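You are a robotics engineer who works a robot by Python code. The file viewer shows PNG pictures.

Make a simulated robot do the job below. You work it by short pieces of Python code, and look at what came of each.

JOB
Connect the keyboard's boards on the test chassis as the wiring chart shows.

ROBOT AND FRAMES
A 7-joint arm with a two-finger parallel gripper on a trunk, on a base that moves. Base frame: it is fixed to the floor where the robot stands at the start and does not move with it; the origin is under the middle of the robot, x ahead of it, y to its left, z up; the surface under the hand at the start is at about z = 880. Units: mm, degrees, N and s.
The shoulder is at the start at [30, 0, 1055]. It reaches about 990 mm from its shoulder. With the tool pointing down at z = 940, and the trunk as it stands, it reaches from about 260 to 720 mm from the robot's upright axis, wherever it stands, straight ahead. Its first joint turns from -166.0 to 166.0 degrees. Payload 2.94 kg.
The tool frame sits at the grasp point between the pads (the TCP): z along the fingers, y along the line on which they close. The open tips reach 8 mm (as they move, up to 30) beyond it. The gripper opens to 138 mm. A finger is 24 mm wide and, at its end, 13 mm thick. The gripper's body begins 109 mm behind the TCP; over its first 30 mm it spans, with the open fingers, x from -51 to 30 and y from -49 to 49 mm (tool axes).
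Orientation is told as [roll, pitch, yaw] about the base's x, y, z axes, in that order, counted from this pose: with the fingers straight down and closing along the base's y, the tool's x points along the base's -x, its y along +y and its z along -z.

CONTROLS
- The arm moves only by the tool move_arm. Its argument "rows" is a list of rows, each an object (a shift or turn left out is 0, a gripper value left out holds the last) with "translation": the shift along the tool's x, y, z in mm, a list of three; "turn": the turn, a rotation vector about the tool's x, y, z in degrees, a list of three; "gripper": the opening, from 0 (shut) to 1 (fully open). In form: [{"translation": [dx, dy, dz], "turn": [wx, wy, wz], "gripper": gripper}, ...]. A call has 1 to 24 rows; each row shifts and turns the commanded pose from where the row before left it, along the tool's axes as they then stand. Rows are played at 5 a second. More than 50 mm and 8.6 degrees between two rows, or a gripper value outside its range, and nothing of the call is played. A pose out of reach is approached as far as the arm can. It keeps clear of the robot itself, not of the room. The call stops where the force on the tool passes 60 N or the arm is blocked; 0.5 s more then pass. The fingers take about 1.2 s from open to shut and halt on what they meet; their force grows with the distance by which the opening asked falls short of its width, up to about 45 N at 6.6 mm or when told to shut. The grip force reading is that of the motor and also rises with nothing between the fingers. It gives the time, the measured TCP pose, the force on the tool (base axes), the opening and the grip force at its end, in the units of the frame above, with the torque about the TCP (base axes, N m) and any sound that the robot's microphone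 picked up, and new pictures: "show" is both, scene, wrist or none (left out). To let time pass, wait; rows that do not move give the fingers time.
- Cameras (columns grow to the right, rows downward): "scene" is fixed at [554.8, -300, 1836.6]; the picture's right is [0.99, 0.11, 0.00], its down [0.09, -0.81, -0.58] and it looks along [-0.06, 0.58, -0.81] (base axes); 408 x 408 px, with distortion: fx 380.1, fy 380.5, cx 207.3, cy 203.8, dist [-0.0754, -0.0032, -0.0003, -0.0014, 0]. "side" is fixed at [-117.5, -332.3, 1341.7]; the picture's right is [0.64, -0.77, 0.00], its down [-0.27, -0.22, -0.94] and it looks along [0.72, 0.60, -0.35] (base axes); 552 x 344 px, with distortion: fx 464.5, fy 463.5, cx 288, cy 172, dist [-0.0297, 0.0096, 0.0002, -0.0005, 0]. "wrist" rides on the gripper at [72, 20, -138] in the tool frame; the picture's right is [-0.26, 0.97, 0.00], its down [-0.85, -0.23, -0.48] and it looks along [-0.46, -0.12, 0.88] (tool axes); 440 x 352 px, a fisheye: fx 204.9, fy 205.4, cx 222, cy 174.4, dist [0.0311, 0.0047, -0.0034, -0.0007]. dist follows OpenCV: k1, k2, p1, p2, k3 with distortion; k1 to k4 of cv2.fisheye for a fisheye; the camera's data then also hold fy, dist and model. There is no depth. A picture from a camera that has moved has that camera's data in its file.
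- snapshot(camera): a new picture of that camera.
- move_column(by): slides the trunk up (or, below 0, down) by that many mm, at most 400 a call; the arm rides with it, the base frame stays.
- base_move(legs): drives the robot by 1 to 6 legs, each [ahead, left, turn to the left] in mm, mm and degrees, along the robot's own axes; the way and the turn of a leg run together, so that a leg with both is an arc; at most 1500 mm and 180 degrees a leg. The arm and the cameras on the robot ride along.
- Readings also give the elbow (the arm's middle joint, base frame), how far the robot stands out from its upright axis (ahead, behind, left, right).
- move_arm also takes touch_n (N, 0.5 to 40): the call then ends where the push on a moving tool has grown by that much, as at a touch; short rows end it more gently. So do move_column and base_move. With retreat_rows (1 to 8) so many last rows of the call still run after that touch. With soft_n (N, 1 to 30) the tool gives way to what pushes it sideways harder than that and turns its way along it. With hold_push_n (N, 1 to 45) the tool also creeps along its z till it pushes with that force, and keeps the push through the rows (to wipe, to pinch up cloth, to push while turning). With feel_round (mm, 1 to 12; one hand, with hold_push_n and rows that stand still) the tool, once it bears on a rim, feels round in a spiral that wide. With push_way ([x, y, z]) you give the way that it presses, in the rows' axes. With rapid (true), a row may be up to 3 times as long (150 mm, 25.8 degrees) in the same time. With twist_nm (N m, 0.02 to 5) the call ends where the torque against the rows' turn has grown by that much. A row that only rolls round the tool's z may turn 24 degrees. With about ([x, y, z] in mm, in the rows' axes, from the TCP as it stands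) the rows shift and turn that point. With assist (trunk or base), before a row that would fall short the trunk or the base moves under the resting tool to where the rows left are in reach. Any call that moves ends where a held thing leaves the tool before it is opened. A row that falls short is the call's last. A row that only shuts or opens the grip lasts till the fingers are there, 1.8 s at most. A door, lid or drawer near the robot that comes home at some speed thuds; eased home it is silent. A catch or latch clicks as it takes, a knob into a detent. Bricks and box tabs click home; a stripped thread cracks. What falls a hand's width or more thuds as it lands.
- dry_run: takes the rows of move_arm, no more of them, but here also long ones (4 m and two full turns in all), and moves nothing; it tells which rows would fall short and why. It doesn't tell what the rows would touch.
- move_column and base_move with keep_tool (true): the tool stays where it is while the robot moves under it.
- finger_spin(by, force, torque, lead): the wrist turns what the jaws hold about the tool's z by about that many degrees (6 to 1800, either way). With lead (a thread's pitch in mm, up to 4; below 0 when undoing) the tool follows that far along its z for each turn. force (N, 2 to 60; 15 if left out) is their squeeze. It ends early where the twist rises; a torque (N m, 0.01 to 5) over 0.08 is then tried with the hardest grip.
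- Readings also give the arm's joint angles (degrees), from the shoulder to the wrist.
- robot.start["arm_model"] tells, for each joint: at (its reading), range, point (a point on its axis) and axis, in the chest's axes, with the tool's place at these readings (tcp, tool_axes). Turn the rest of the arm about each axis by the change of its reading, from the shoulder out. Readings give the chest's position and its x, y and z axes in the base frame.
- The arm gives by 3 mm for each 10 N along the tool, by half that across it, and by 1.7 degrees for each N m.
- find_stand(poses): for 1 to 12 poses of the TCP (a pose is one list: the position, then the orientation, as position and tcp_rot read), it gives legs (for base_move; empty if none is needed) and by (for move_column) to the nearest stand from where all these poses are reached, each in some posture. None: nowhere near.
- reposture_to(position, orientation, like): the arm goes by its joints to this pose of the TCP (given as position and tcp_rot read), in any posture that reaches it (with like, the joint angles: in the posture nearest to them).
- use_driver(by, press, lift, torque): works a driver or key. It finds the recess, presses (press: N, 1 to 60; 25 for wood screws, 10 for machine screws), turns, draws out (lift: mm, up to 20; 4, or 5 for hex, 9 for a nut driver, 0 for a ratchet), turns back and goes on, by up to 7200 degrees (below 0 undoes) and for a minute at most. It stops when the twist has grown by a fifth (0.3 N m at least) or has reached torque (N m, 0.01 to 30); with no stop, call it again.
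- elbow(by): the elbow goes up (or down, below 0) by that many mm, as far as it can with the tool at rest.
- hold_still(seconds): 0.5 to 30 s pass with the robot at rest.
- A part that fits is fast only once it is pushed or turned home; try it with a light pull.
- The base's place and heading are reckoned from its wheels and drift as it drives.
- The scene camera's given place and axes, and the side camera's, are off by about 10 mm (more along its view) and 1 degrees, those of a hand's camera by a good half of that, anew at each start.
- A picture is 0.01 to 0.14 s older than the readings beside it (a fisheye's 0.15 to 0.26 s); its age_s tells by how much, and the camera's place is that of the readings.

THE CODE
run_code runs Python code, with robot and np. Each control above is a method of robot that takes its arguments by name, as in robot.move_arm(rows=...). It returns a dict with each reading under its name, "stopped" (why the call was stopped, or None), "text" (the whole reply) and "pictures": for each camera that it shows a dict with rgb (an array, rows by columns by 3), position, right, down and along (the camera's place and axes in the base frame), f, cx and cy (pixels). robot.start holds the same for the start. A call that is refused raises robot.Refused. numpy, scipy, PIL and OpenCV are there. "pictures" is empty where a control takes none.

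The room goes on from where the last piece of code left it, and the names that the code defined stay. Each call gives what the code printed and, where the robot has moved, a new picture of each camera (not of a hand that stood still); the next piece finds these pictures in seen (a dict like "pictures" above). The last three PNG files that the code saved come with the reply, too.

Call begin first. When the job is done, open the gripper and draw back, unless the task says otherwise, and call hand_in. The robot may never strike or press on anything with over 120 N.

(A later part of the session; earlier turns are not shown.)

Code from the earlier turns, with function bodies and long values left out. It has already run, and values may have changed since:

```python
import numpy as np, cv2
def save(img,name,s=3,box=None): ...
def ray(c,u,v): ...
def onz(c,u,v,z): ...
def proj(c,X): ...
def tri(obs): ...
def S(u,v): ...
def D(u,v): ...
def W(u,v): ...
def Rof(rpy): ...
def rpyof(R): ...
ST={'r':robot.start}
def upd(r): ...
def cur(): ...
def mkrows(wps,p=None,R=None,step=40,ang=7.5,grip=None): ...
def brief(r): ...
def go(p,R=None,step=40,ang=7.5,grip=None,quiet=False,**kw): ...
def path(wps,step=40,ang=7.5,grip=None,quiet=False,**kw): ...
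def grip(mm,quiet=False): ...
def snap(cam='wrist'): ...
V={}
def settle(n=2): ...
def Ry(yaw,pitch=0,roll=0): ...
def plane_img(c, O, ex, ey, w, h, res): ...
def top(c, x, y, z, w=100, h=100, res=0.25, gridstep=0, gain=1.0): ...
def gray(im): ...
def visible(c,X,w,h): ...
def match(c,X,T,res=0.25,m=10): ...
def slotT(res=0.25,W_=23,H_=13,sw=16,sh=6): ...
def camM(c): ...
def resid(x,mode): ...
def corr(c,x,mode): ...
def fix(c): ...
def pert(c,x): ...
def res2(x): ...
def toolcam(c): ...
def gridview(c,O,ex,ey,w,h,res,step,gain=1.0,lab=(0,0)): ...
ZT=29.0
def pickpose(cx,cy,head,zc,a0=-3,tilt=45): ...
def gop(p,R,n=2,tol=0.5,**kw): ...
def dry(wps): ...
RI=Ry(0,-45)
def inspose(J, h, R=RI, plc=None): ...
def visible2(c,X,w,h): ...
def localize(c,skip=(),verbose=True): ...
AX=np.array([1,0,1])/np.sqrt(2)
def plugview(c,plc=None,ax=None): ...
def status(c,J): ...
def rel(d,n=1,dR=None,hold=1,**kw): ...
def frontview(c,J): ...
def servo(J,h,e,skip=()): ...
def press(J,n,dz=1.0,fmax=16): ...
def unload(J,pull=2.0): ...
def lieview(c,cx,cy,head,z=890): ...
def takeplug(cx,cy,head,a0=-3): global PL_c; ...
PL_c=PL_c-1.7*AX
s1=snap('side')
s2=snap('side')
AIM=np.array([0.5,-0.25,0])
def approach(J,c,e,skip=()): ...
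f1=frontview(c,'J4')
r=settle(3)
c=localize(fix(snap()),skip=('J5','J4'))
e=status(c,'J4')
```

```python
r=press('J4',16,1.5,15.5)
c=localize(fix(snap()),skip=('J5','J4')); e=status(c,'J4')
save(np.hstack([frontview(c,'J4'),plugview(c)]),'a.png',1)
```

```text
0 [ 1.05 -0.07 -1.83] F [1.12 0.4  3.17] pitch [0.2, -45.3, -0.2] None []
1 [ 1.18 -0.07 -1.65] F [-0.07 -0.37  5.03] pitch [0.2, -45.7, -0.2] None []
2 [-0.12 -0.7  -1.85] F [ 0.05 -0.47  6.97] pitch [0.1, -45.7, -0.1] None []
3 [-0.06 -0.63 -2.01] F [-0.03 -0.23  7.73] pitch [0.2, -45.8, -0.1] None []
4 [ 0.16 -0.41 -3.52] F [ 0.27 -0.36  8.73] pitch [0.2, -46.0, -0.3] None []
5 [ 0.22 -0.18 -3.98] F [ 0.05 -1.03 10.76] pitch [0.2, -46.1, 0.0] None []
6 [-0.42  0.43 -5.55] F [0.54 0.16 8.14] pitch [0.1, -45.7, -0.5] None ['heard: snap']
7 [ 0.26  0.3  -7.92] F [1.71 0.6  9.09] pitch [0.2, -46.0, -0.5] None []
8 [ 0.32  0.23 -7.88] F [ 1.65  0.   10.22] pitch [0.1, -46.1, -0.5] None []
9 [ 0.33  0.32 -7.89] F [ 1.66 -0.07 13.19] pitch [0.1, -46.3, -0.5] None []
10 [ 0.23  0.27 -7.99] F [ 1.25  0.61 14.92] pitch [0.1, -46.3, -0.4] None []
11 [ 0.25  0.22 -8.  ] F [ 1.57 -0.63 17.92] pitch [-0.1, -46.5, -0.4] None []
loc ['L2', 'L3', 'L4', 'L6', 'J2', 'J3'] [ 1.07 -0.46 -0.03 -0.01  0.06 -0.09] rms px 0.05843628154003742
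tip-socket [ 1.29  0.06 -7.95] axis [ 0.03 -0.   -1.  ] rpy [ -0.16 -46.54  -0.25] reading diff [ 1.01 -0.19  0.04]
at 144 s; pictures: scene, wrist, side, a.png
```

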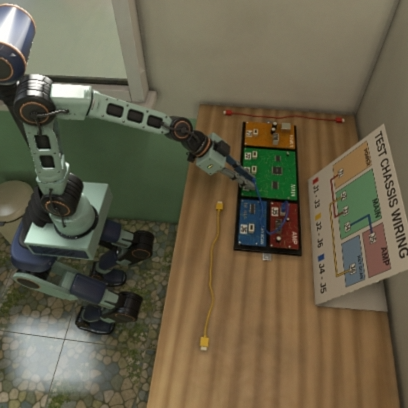

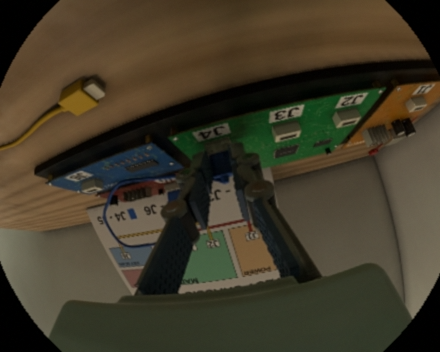

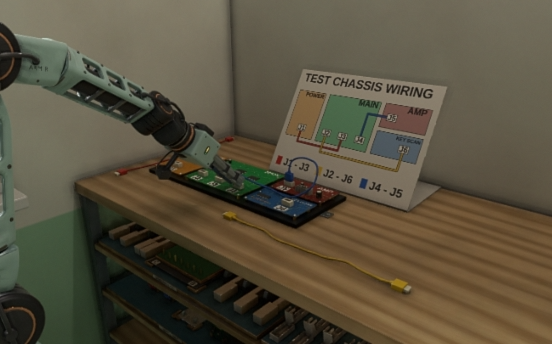

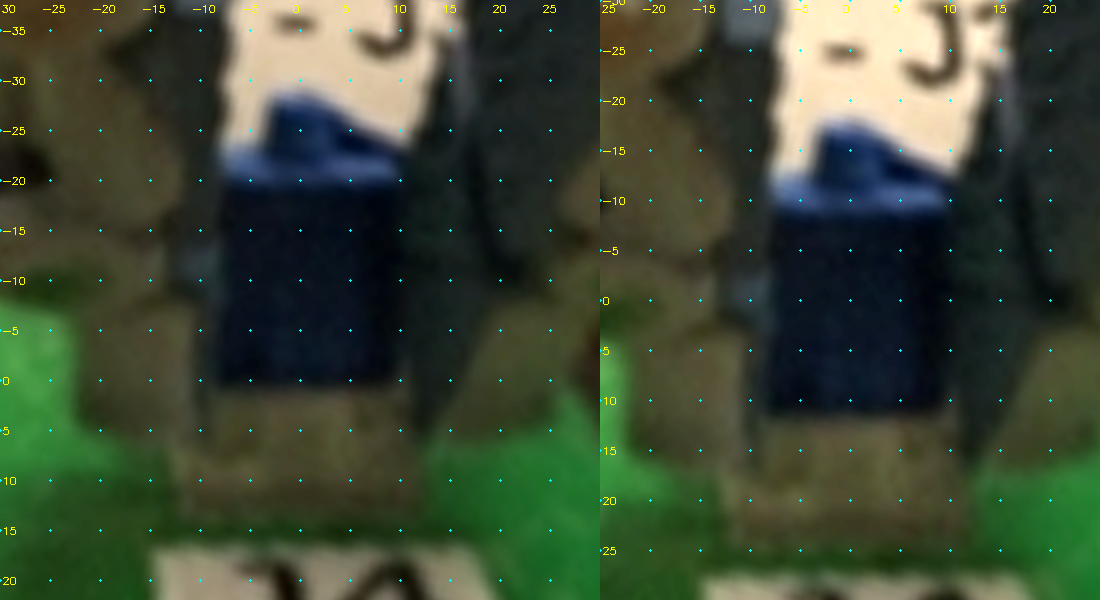

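```python
def finish(J,skip):
    unload(J)
    grip(32,True)
    p,R=cur(); go(p-R[:,2]*50,R,step=10); settle()
    c2=localize(fix(snap()),skip=skip)
    return c2
c2=finish('J4',('J4','J5'))
save(np.hstack([frontview(c2,'J4'),frontview(c2,'J5')]),'a.png',1)
path([([520,480,1040],Ry(0,-20)),([530,640,1020],Ry(0,0))]); grip(90,True)
go([540,690,1000],Ry(0,0)); settle(); print(ST['r']['joint angles'])
c=localize(fix(snap()),skip=('J4','J5')); V['k']=c
save(c['rgb'],'b.png',3); save(top(c,560,760,884,220,360,0.35,20,1.5),'c.png',1)
```

```text
up 3.0 [ 0.39  0.38 -7.95] [2.07, 1.1, 13.09] []
 up 3.0 [ 0.26  0.3  -7.92] [2.59, 0.08, 8.68] []
 up 3.0 [ 0.22  0.27 -8.  ] [3.28, 1.21, 4.43] []
 up 2.6 [ 0.21  0.27 -7.98] [3.32, 0.43, 1.43] []
 up 1.4 [ 0.23  0.3  -8.01] [3.32, 2.1, -0.98] []
 up 0.8 [ 0.23  0.3  -8.01] [3.3, 1.71, -1.87] []
 up 0.8 [ 0.17  0.2  -7.96] [3.26, 2.15, -3.01] []
[2.73, 2.43, -1.42]
t 152.1 pos [548.5, 414.1, 976.8] rot [0.1, -45.1, -0.5] F [0.1, -0.4, 0.5] M [0.02, -0.01, 0.0] gap 31.4 ff 0.0 stop None
   > joints allow a turn about the tool's z of: [30.0, -210.0]
loc ['L1', 'L2', 'L3', 'L4', 'L6', 'J1', 'J2', 'J3'] [ 1.93  0.47 -0.54  0.03  0.11 -0.09] rms px 0.051258554414795536
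t 154.8 pos [529.8, 642.5, 1019.3] rot [-0.2, -0.1, -0.1] F [0.3, -0.1, 0.6] M [0.02, -0.03, -0.01] gap 31.4 ff 0.0 stop None
   > joints allow a turn about the tool's z of: [140.0, -210.0]
t 156.6 pos [535.4, 669.2, 1008.1] rot [-0.1, -0.1, -0.1] F [-0.6, -0.5, -0.1] M [0.01, 0.0, -0.02] gap 90.5 ff 0.1 stop None
   > out of reach, approached as far as the arm can: row 2 (row 2: joint 6 at its end (1 is at the shoulder); short by 22.0 mm and 0.0 degrees)
   > joints allow a turn about the tool's z of: [130.0, -210.0]
[-31.0, 52.2, 26.1, 15.8, -22.4, 113.2, 38.4]
loc ['L3', 'L4', 'L5'] [ 0.06 -0.23  0.03  0.01  0.01 -0.01] rms px 0.03212635098814406
at 157 s; pictures: scene, wrist, side, a.png, b.png, c.png
```

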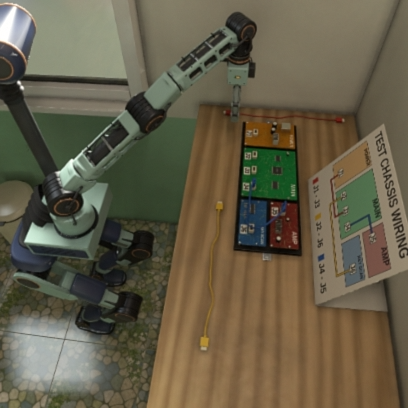

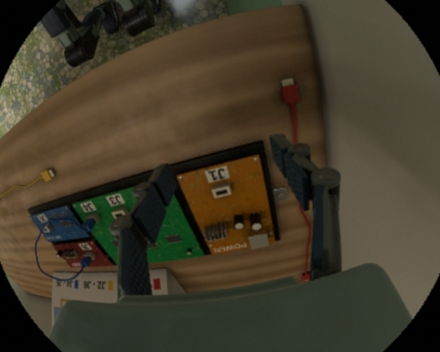

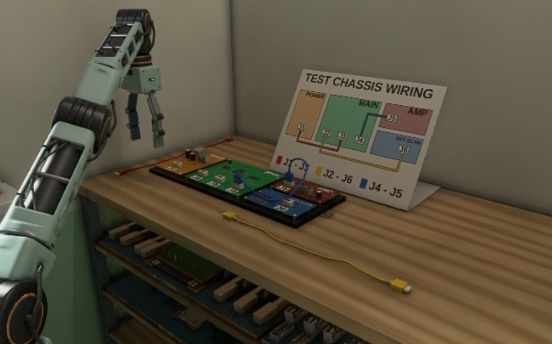

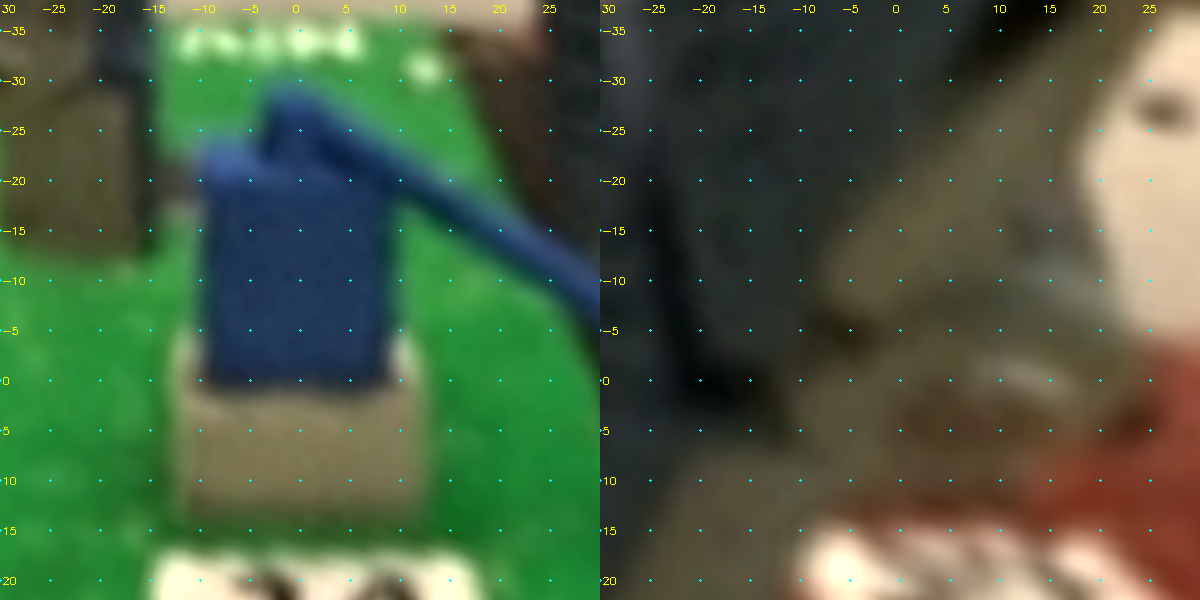

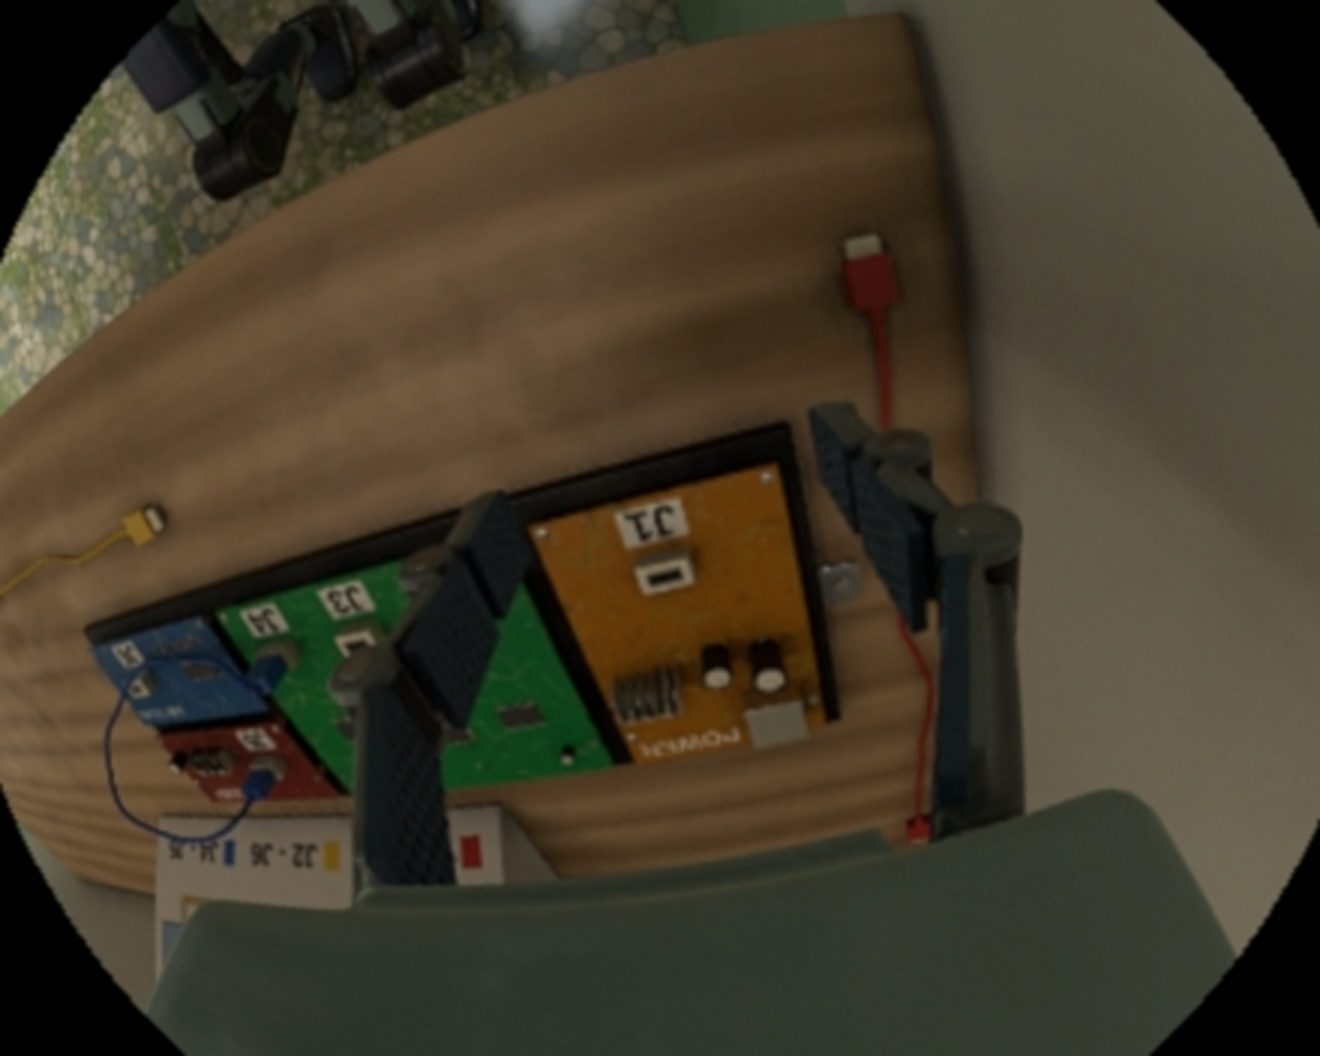

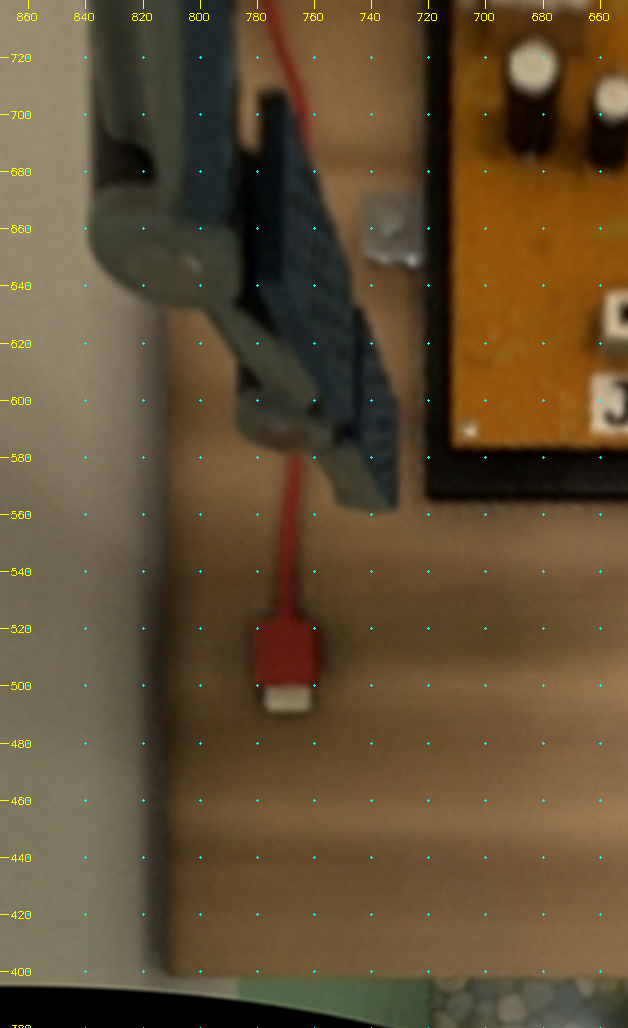

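```python
go([480,620,1020],Ry(15,-25),grip=44/138)
r=upd(robot.move_column(by=100,keep_tool=True)); brief(r)
RD=Ry(22,-40)
def dragpose(cx,cy,zc,R=RD): return np.array([cx,cy,zc])-R@np.array([12,0,ZT])
p=dragpose(509,767,925); print(p)
dry([(p+[0,-30,40],RD),(p,RD),(p-[0,0,45],RD)])
go(p+[0,-30,40],RD,step=25); settle(); print(ST['r']['joint angles'],ST['r']['elbow'])
c=fix(snap()); V['l']=c
save(c['rgb'],'a.png',3); save(top(c,510,770,890,140,140,0.2,10,1.5),'b.png',1)
```

```text
t 158.8 pos [480.4, 620.3, 1018.9] rot [0.2, -25.0, 15.2] F [-0.8, -0.7, -0.3] M [0.0, 0.02, 0.02] gap 44.0 ff 0.0 stop None
   > joints allow a turn about the tool's z of: [140.0, -210.0]
t 160.8 pos [480.1, 620.0, 1017.8] rot [0.2, -25.0, 15.2] F [0.5, 0.6, 0.7] M [0.01, 0.0, 0.0] gap 43.4 ff 0.1 stop None
[500.24 763.46 954.93]
every row is in reach
t 162.3 pos [500.6, 733.6, 997.4] rot [0.0, -40.0, 22.0] F [-1.0, -0.4, 1.0] M [0.02, 0.0, -0.03] gap 44.0 ff 0.0 stop None
   > joints allow a turn about the tool's z of: [190.0, -250.0]
[-29.3, 18.9, 23.6, 101.6, -49.1, 33.2, 62.8] [152.8, 405.5, 1344.1]
at 163 s; pictures: scene, wrist, side, a.png, b.png
```

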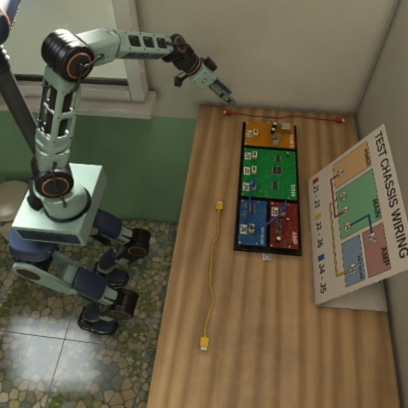

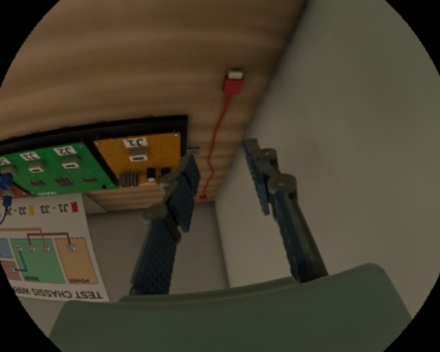

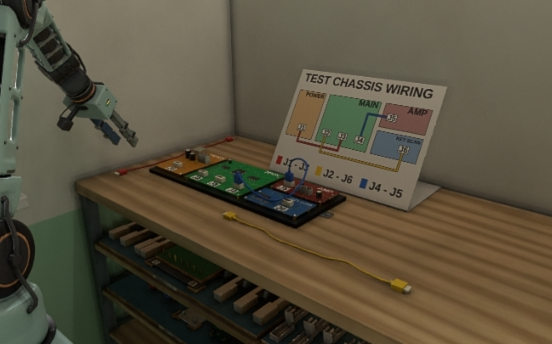

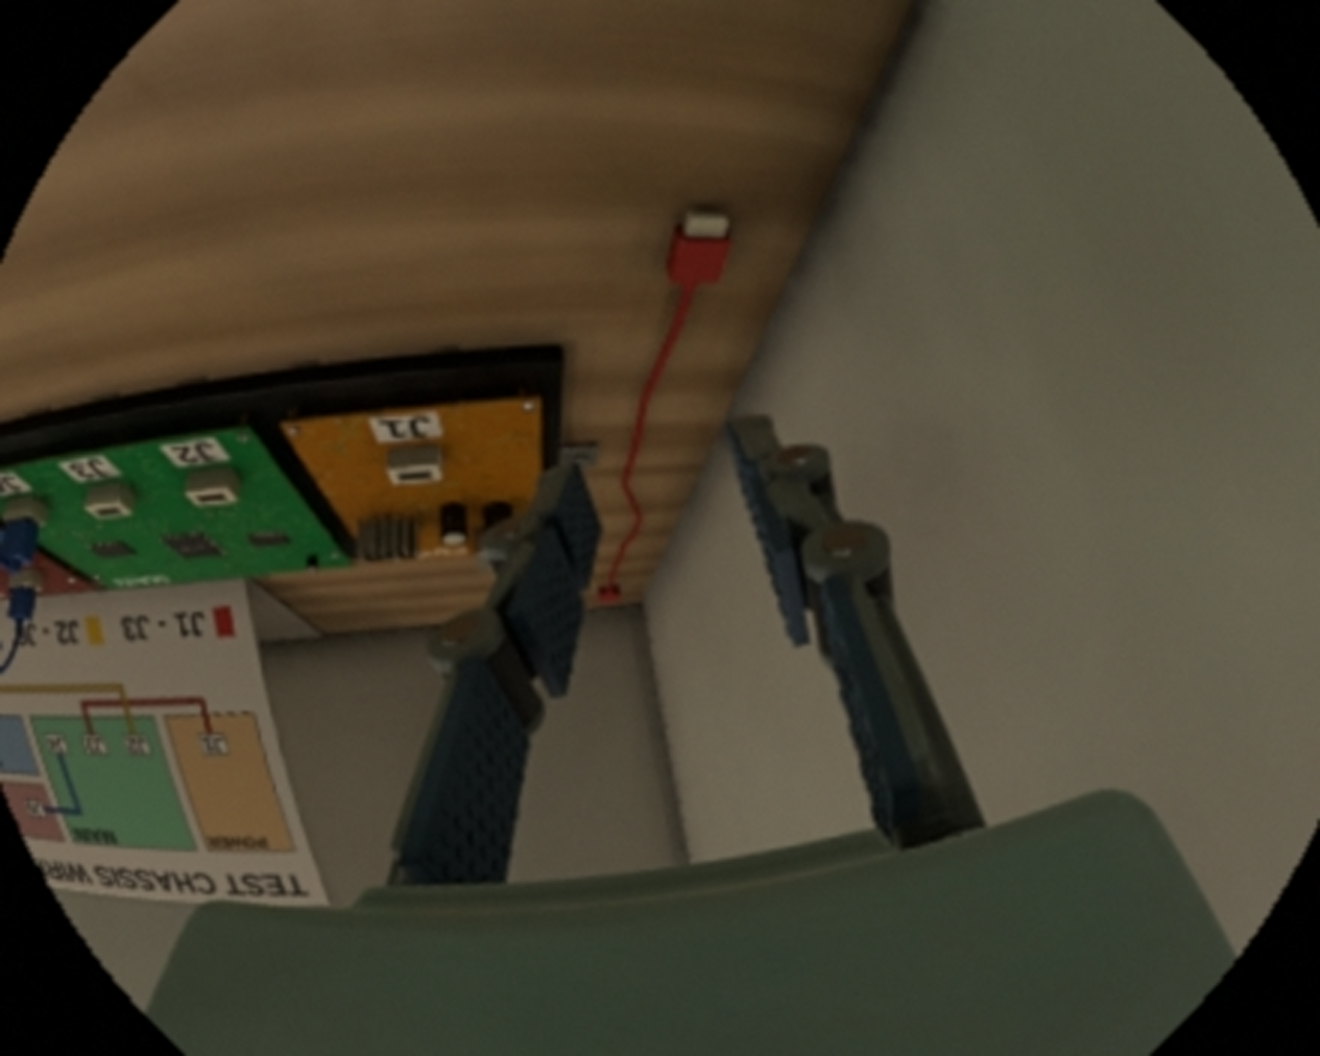

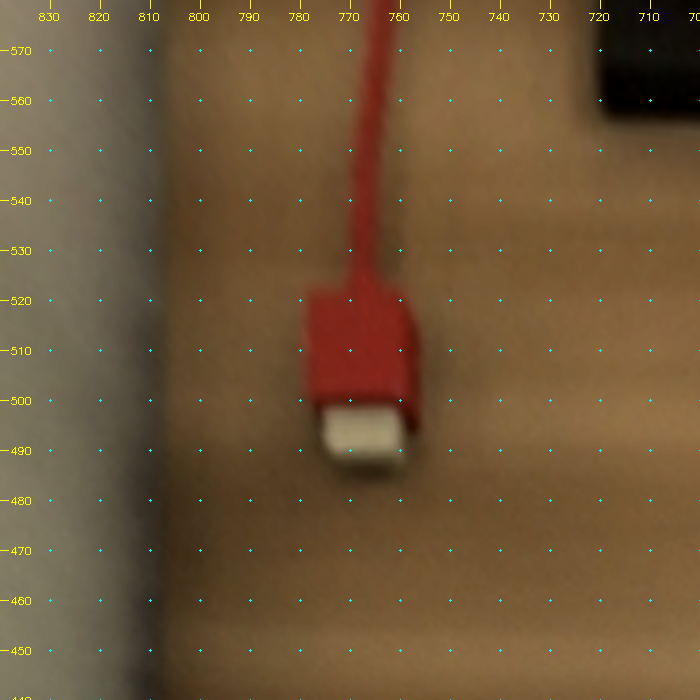

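```python
grip(38,True)
p=dragpose(511,767,900)
go(p+[0,-8,25],RD,step=15,touch_n=4)
r=go(p,RD,step=10,touch_n=4); settle()
c=fix(snap()); save(c['rgb'],'a.png',3)
if not r['stopped']:
    r=go(p-[0,0,25],RD,step=2.5,touch_n=2.5); settle(); pp,RR=cur(); cn=pp+RR@[12,0,ZT]; print(cn)
    if abs(cn[2]-880)<2:
        rel([0,0,1]); grip(26,True); grip(0); settle()
        c=fix(snap()); save(c['rgb'],'b.png',3)
```

```text
t 165.6 pos [499.7, 756.1, 954.8] rot [0.1, -40.0, 22.0] F [0.4, 0.5, 0.2] M [-0.02, 0.03, -0.04] gap 38.0 ff 0.3 stop None
   > joints allow a turn about the tool's z of: [190.0, -250.0]
t 167.0 pos [505.1, 764.5, 929.2] rot [0.0, -40.0, 22.0] F [-0.5, 0.6, -0.1] M [0.01, 0.0, -0.02] gap 37.8 ff 0.0 stop None
   > joints allow a turn about the tool's z of: [190.0, -250.0]
t 170.0 pos [502.3, 762.3, 909.9] rot [0.2, -40.2, 21.9] F [-1.3, 0.0, 0.8] M [0.01, 0.03, -0.02] gap 37.8 ff 0.2 stop stopped in row 10: the force on the tool changed by as much as was asked; the commanded pose now lies on the row's line, as far along as the tool got
   > joints allow a turn about the tool's z of: [190.0, -260.0]
   > stopped in row 10: the force on the tool changed by as much as was asked; the commanded pose now lies on the row's line, as far along as the tool got
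[511.02 765.28 880.07]
t 172.6 pos [503.3, 761.9, 913.3] rot [-0.5, -40.2, 21.8] F [0.2, -0.6, 1.9] M [-0.01, 0.02, -0.05] gap 20.6 ff 44.4 stop None
   > mean force: [0.38, -0.3, 0.31]
   > joints allow a turn about the tool's z of: [190.0, -260.0]
at 173 s; pictures: scene, wrist, side, a.png, b.png
```

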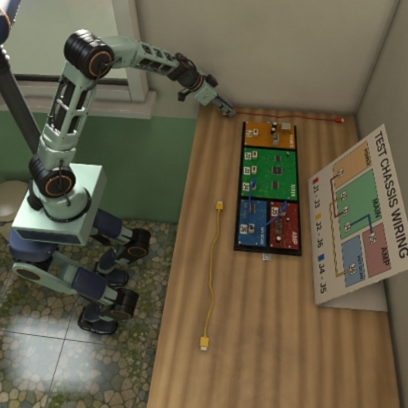

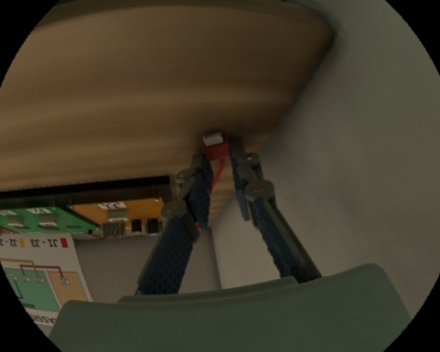

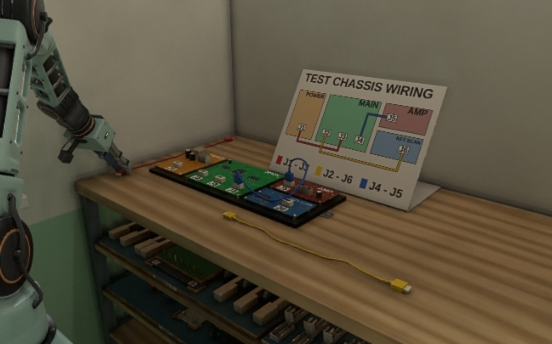

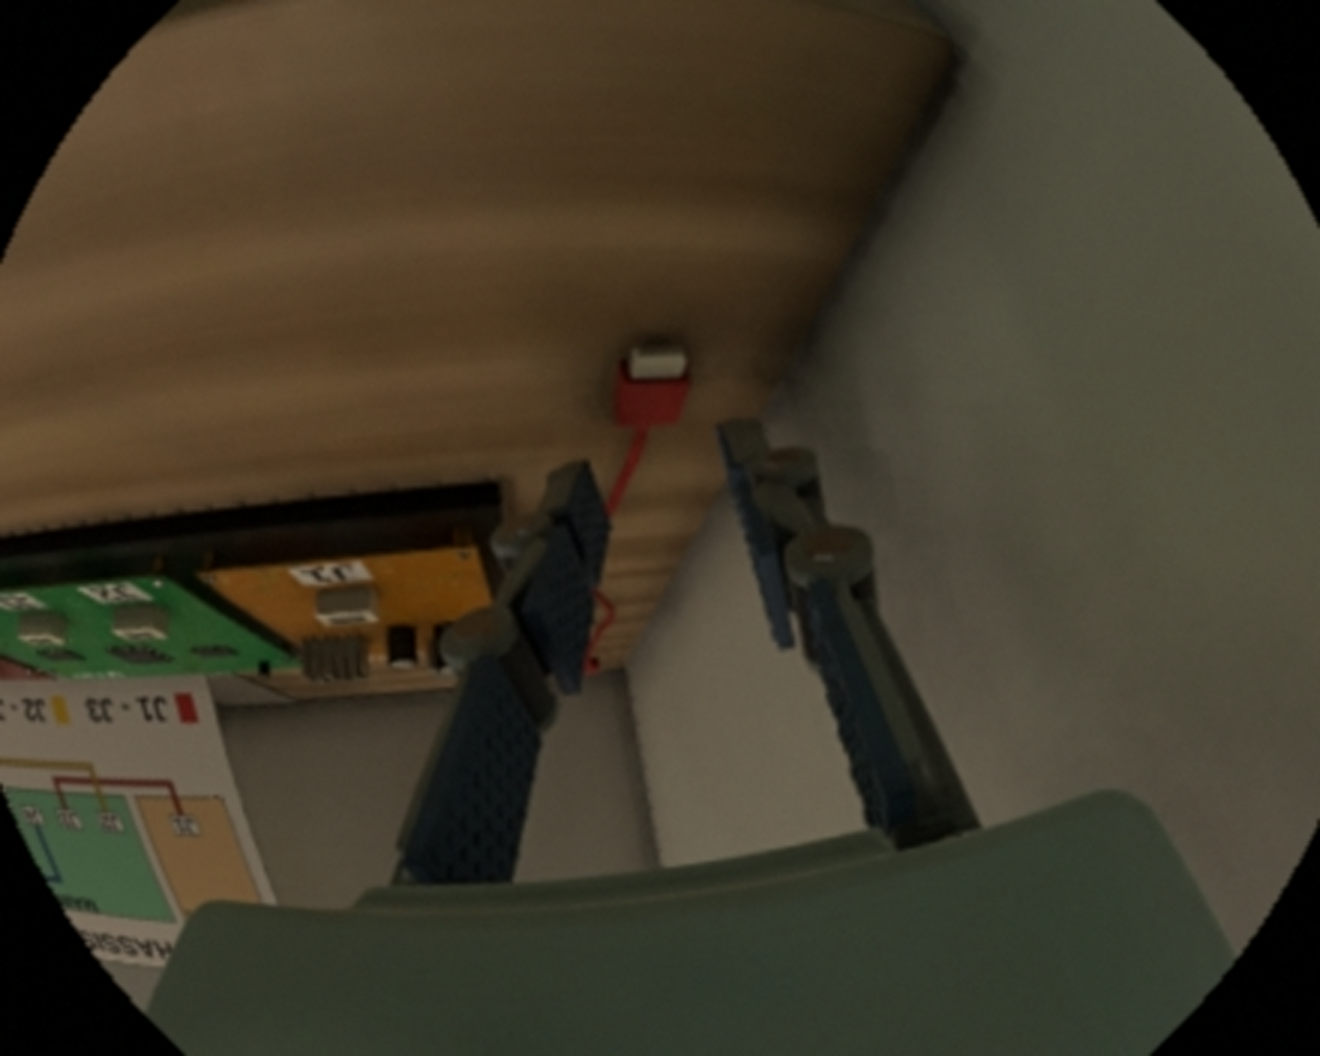

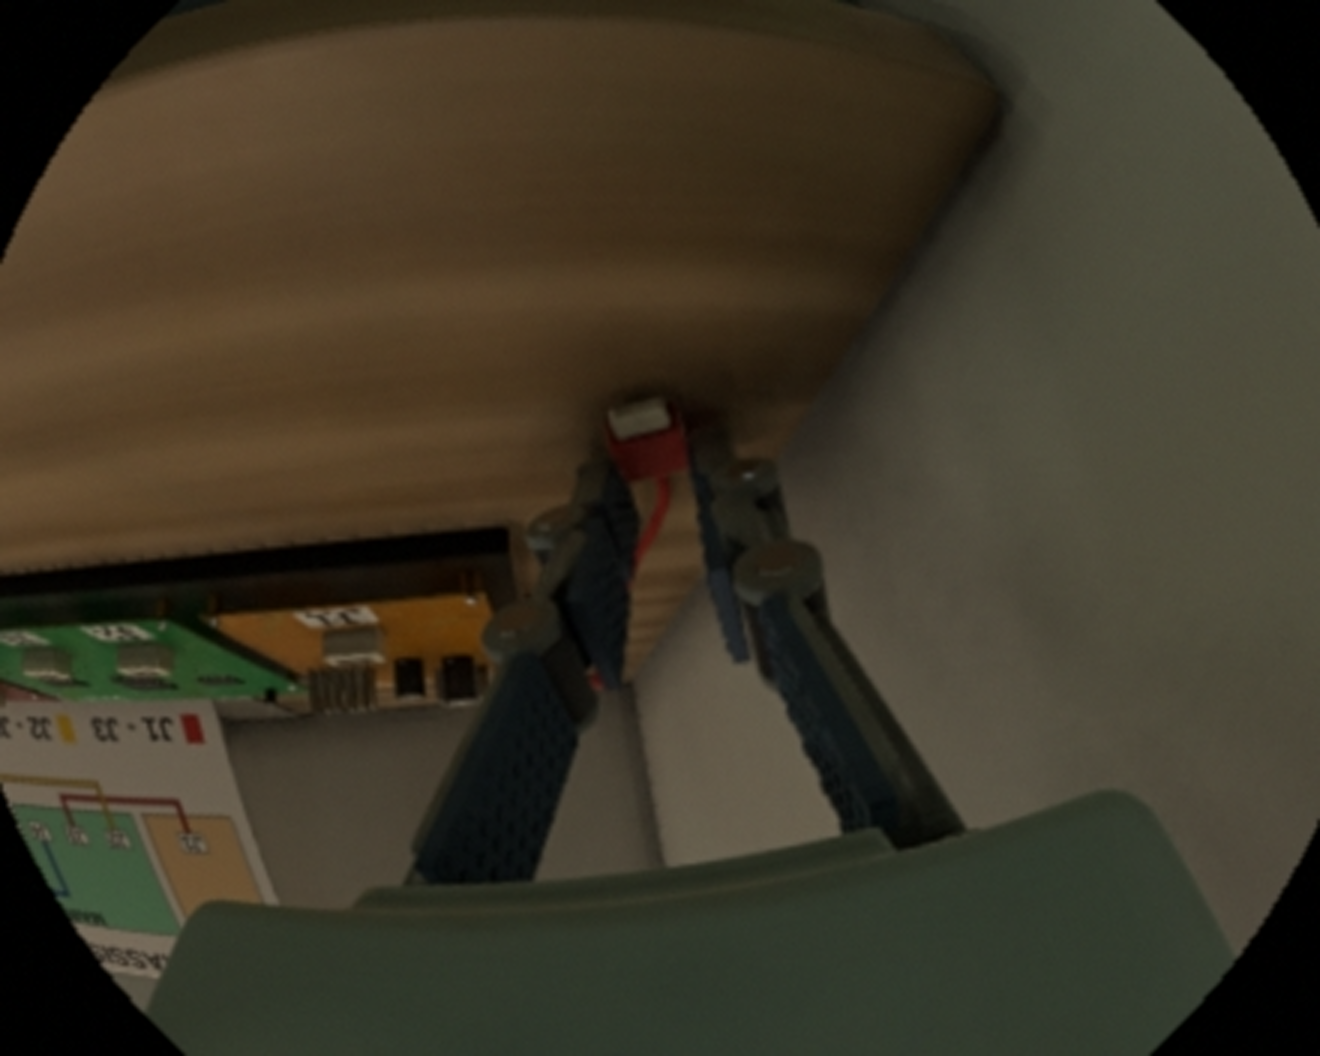

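```python
rel([-5,-5,25],3)
go([440,720,1000],Ry(22,-30),step=15,ang=4); 
s1=snap('scene')
go([350,690,1120],Ry(22,0),step=15,ang=4); settle()
s2=snap('scene'); print(ST['r']['joint angles'],ST['r']['elbow'])
save(np.hstack([s1['rgb'][20:260,120:380],s2['rgb'][20:260,120:380]]),'a.png',3)
```

```text
t 176.1 pos [440.7, 720.1, 1000.7] rot [-0.1, -29.6, 22.1] F [0.2, 0.2, 0.1] M [0.0, 0.02, 0.03] gap 20.6 ff 44.7 stop None
   > joints allow a turn about the tool's z of: [130.0, -240.0]
t 178.7 pos [348.6, 688.6, 1119.6] rot [0.3, -0.5, 22.4] F [0.8, -0.5, 0.0] M [-0.01, 0.0, -0.01] gap 20.6 ff 44.9 stop None
   > joints allow a turn about the tool's z of: [140.0, -240.0]
[-24.7, 19.0, 34.6, 72.0, -10.7, 91.7, 35.0] [153.7, 398.3, 1345.1]
at 179 s; pictures: scene, wrist, side, a.png
```

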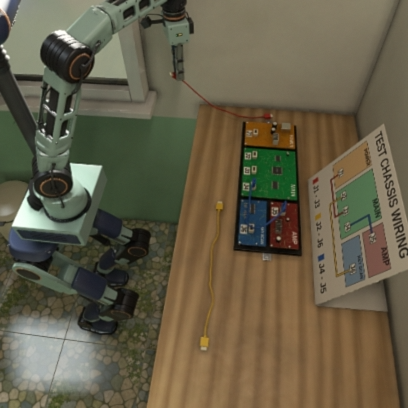

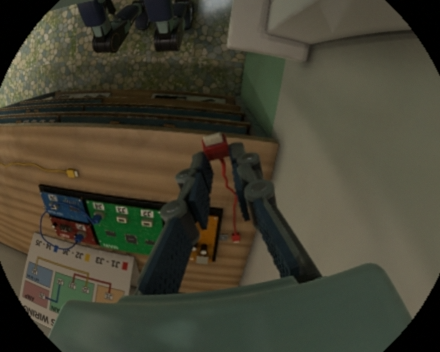

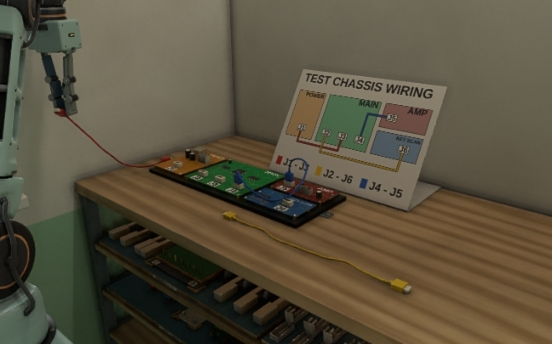

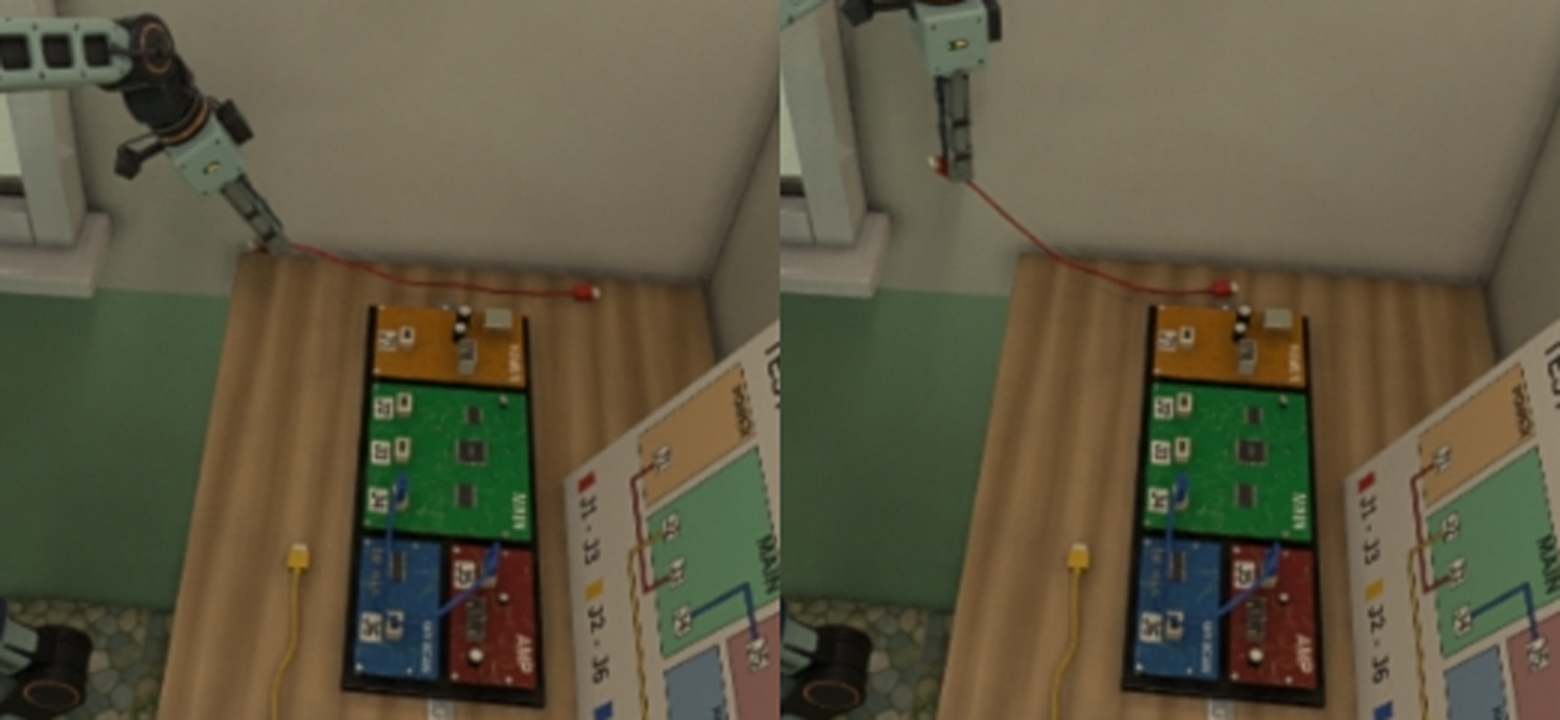

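```python
go([260,660,1160],Ry(25,0),step=15,ang=4); settle()
s1=snap('scene'); print(ST['r']['joint angles'],ST['r']['elbow'])
go([330,540,1140],Ry(55,0),step=15,ang=4); settle()
s2=snap('scene'); print(ST['r']['joint angles'],ST['r']['elbow'])
save(np.hstack([s1['rgb'][20:260,120:380],s2['rgb'][20:260,120:380]]),'a.png',3)
```

```text
t 181.1 pos [261.6, 661.9, 1160.5] rot [-0.3, 0.5, 24.4] F [0.5, 0.4, -0.6] M [-0.03, 0.01, -0.02] gap 20.6 ff 44.7 stop None
   > joints allow a turn about the tool's z of: [130.0, -210.0]
[-24.1, 6.7, 36.4, 79.6, -4.0, 95.6, 35.4] [86.9, 368.2, 1369.8]
t 185.0 pos [328.9, 540.1, 1140.6] rot [0.1, -0.4, 55.3] F [-0.4, -0.3, 0.0] M [-0.04, 0.01, -0.03] gap 20.6 ff 44.2 stop None
   > joints allow a turn about the tool's z of: [180.0, -200.0]
[50.4, 19.3, 107.1, 91.9, -18.4, 93.4, 1.1] [128.3, 253.1, 1355.1]
at 186 s; pictures: scene, wrist, side, a.png
```

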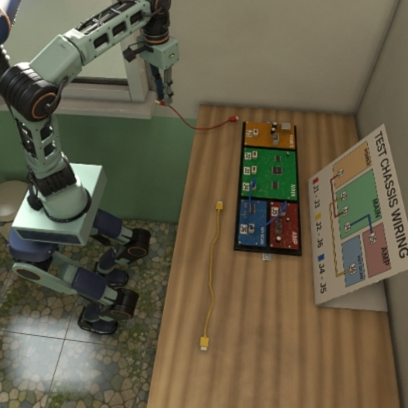

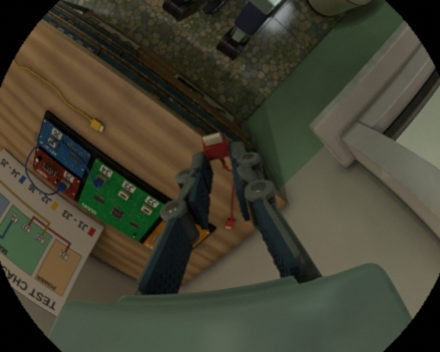

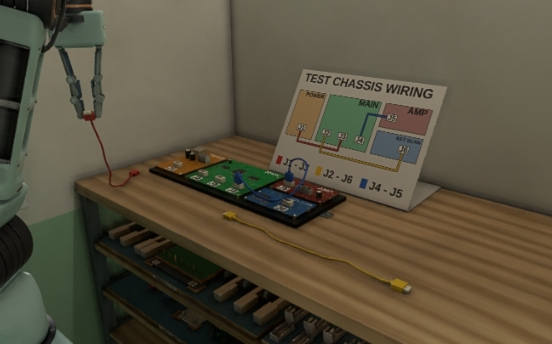

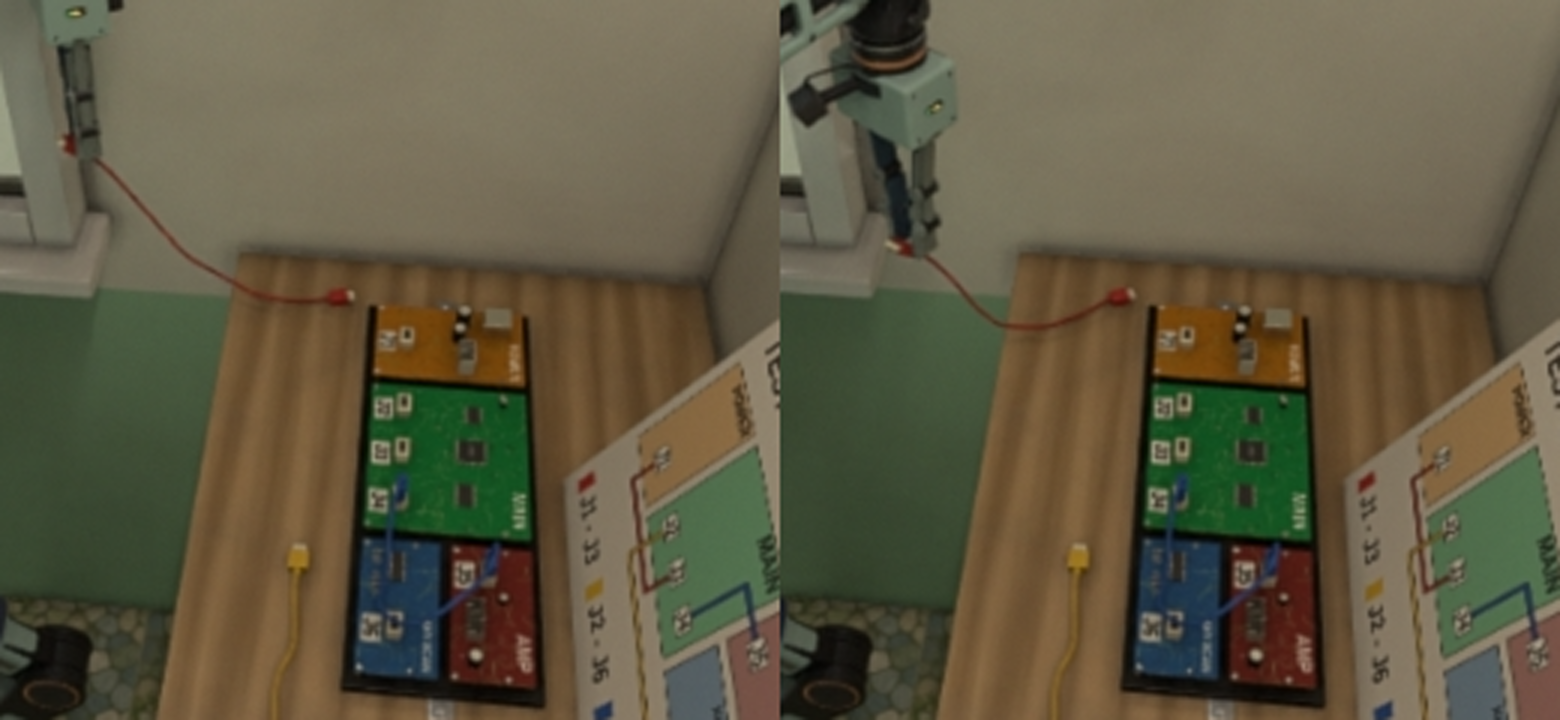

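```python
RD2=Ry(90,-40)
pd=dragpose(452,300,890,RD2)
wps=[([440,420,1110],Ry(80,-10)),([452,320,1000],Ry(90,-35)),(pd,RD2)]
dry(wps)
go(*wps[0],step=15,ang=4); print(ST['r']['joint angles'],ST['r']['elbow'])
s1=snap('scene')
go(*wps[1],step=15,ang=4); print(ST['r']['joint angles'],ST['r']['elbow'])
s2=snap('scene')
save(np.hstack([s1['rgb'][20:260,120:380],s2['rgb'][20:260,120:380]]),'a.png',3)
```

```text
every row is in reach
t 188.5 pos [440.0, 419.9, 1109.2] rot [-0.2, -10.1, 79.9] F [0.6, 0.7, -0.2] M [-0.02, 0.0, 0.01] gap 20.6 ff 44.8 stop None
   > joints allow a turn about the tool's z of: [240.0, -160.0]
[57.2, 42.6, 108.2, 91.8, -35.6, 92.3, -32.0] [183.8, 139.9, 1284.6]
t 190.9 pos [452.7, 320.9, 1000.3] rot [0.3, -34.7, 90.3] F [0.6, -0.1, -0.7] M [0.0, -0.01, 0.0] gap 20.6 ff 44.6 stop None
   > joints allow a turn about the tool's z of: [280.0, -140.0]
[73.9, 72.3, 108.1, 102.8, -39.6, 82.9, -54.8] [156.1, 0.2, 1136.9]
at 191 s; pictures: scene, wrist, side, a.png
```

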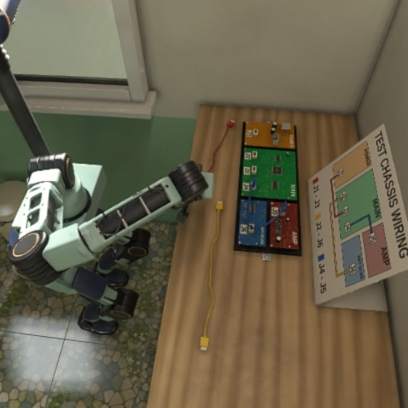

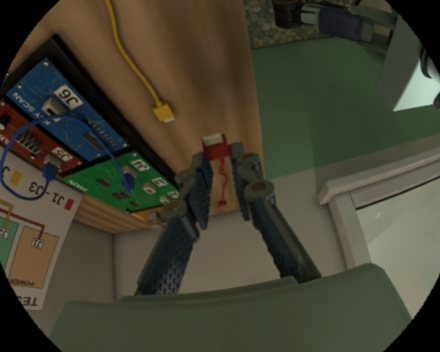

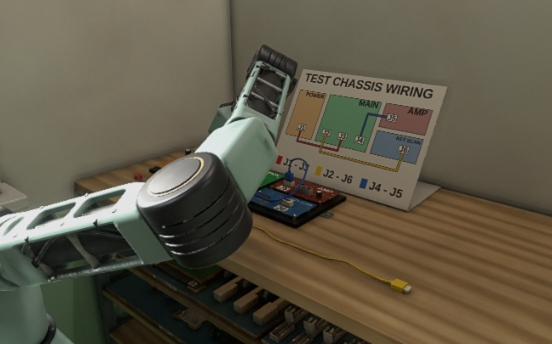

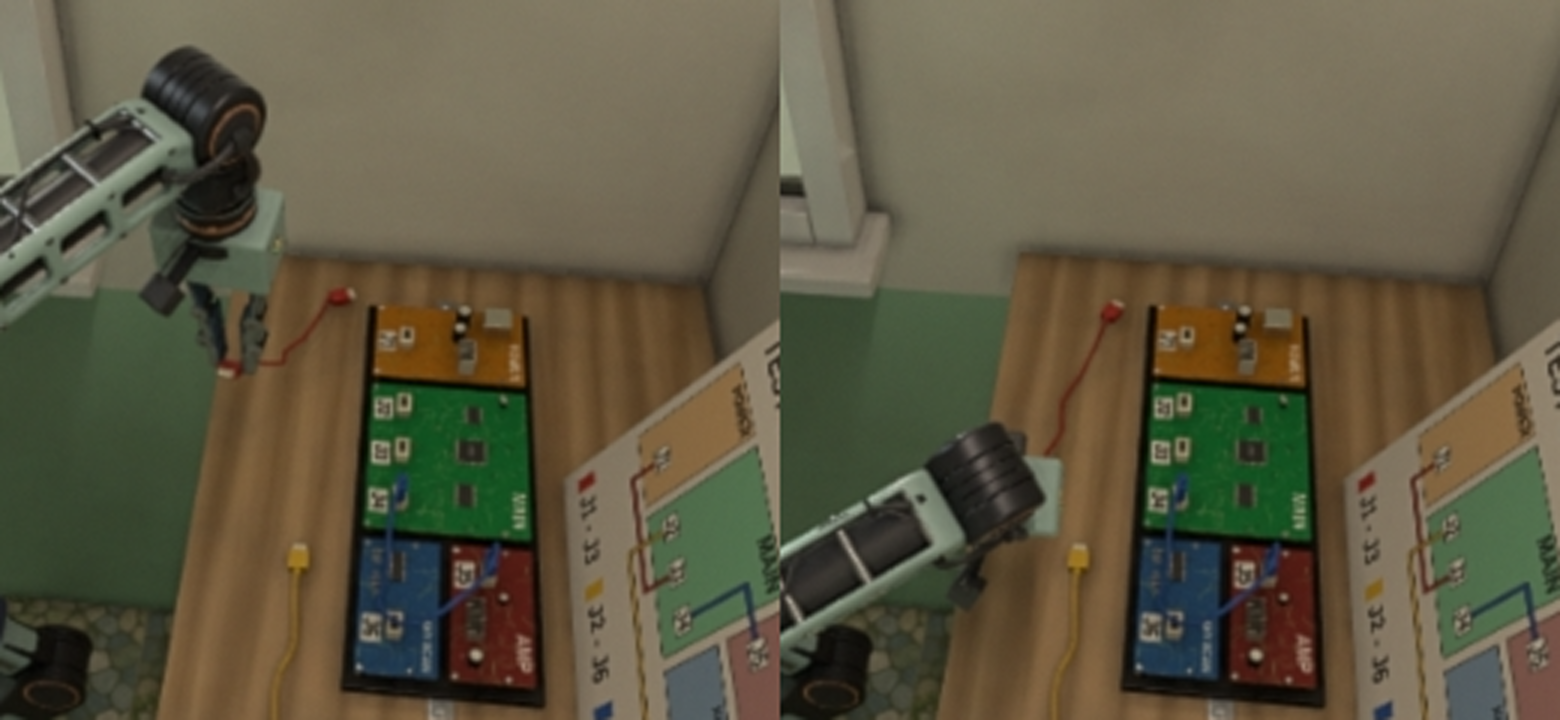

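```python
r=upd(robot.elbow(by=200)); print(r['text'])
go([455,265,950],RD2,step=15,ang=4); print(ST['r']['joint angles'],ST['r']['elbow'])
pd=dragpose(455,268,892,RD2); go(pd,RD2,step=10)
r=go(pd-[0,0,14],RD2,step=2,touch_n=2.5); settle(); pp,RR=cur(); print(pp+RR@[12,0,ZT])
grip(34); rel([0,-10,60],4); settle()
c=fix(snap()); save(c['rgb'],'a.png',3)
```

```text
time_s: 192.7
position: [452.8, 320.9, 1000.2]
tcp_rot: [0.2, -34.7, 90.4]
force: [0.3, 1.1, 0.1]
moment: [-0.05, -0.01, -0.01]
finger_gap: 20.6
finger_force: 44.9
joint angles: [70.5, 26.5, 65.0, 102.8, 11.1, 70.7, -101.6]
elbow: [118.0, 163.9, 1327.4]
trunk travel left (down, up): [-234.0, 220.0]
robot x, y, heading: [2.3, 322.9, -0.3]
stands out: [500.0, 283.0, 283.0, 283.0]
chest position: [1.2, 318.9, 1012.6]
chest axes: [[1.0, -0.0022, 0.0], [0.0022, 1.0, -0.0005], [0.0, 0.0005, 1.0]]
t 194.4 pos [453.8, 264.8, 949.4] rot [-0.1, -40.1, 89.8] F [0.5, 0.3, 0.2] M [-0.01, 0.0, -0.01] gap 20.6 ff 44.6 stop None
   > joints allow a turn about the tool's z of: [310.0, -130.0]
[72.4, 36.9, 60.1, 101.5, 7.7, 69.6, -108.2] [131.2, 109.7, 1291.9]
t 195.4 pos [454.7, 258.5, 923.2] rot [-0.1, -40.1, 89.8] F [-0.2, 0.4, 0.1] M [0.01, -0.01, -0.01] gap 20.6 ff 45.0 stop None
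   > joints allow a turn about the tool's z of: [310.0, -120.0]
t 197.3 pos [456.4, 257.6, 912.3] rot [-0.2, -40.1, 90.3] F [0.0, -0.7, -0.4] M [-0.05, -0.01, 0.01] gap 20.6 ff 44.5 stop stopped in row 7: the force on the tool changed by as much as was asked; the commanded pose now lies on the row's line, as far along as the tool got
   > joints allow a turn about the tool's z of: [310.0, -120.0]
   > stopped in row 7: the force on the tool changed by as much as was asked; the commanded pose now lies on the row's line, as far along as the tool got
[456.3  267.2  882.49]
t 198.5 pos [456.3, 257.7, 912.4] rot [-0.1, -40.1, 90.3] F [0.5, -0.3, -0.2] M [-0.04, -0.01, 0.01] gap 33.7 ff 0.1 stop None
   > mean force: [0.01, -0.43, -0.17]
   > joints allow a turn about the tool's z of: [310.0, -120.0]
at 200 s; pictures: scene, wrist, side, a.png
```

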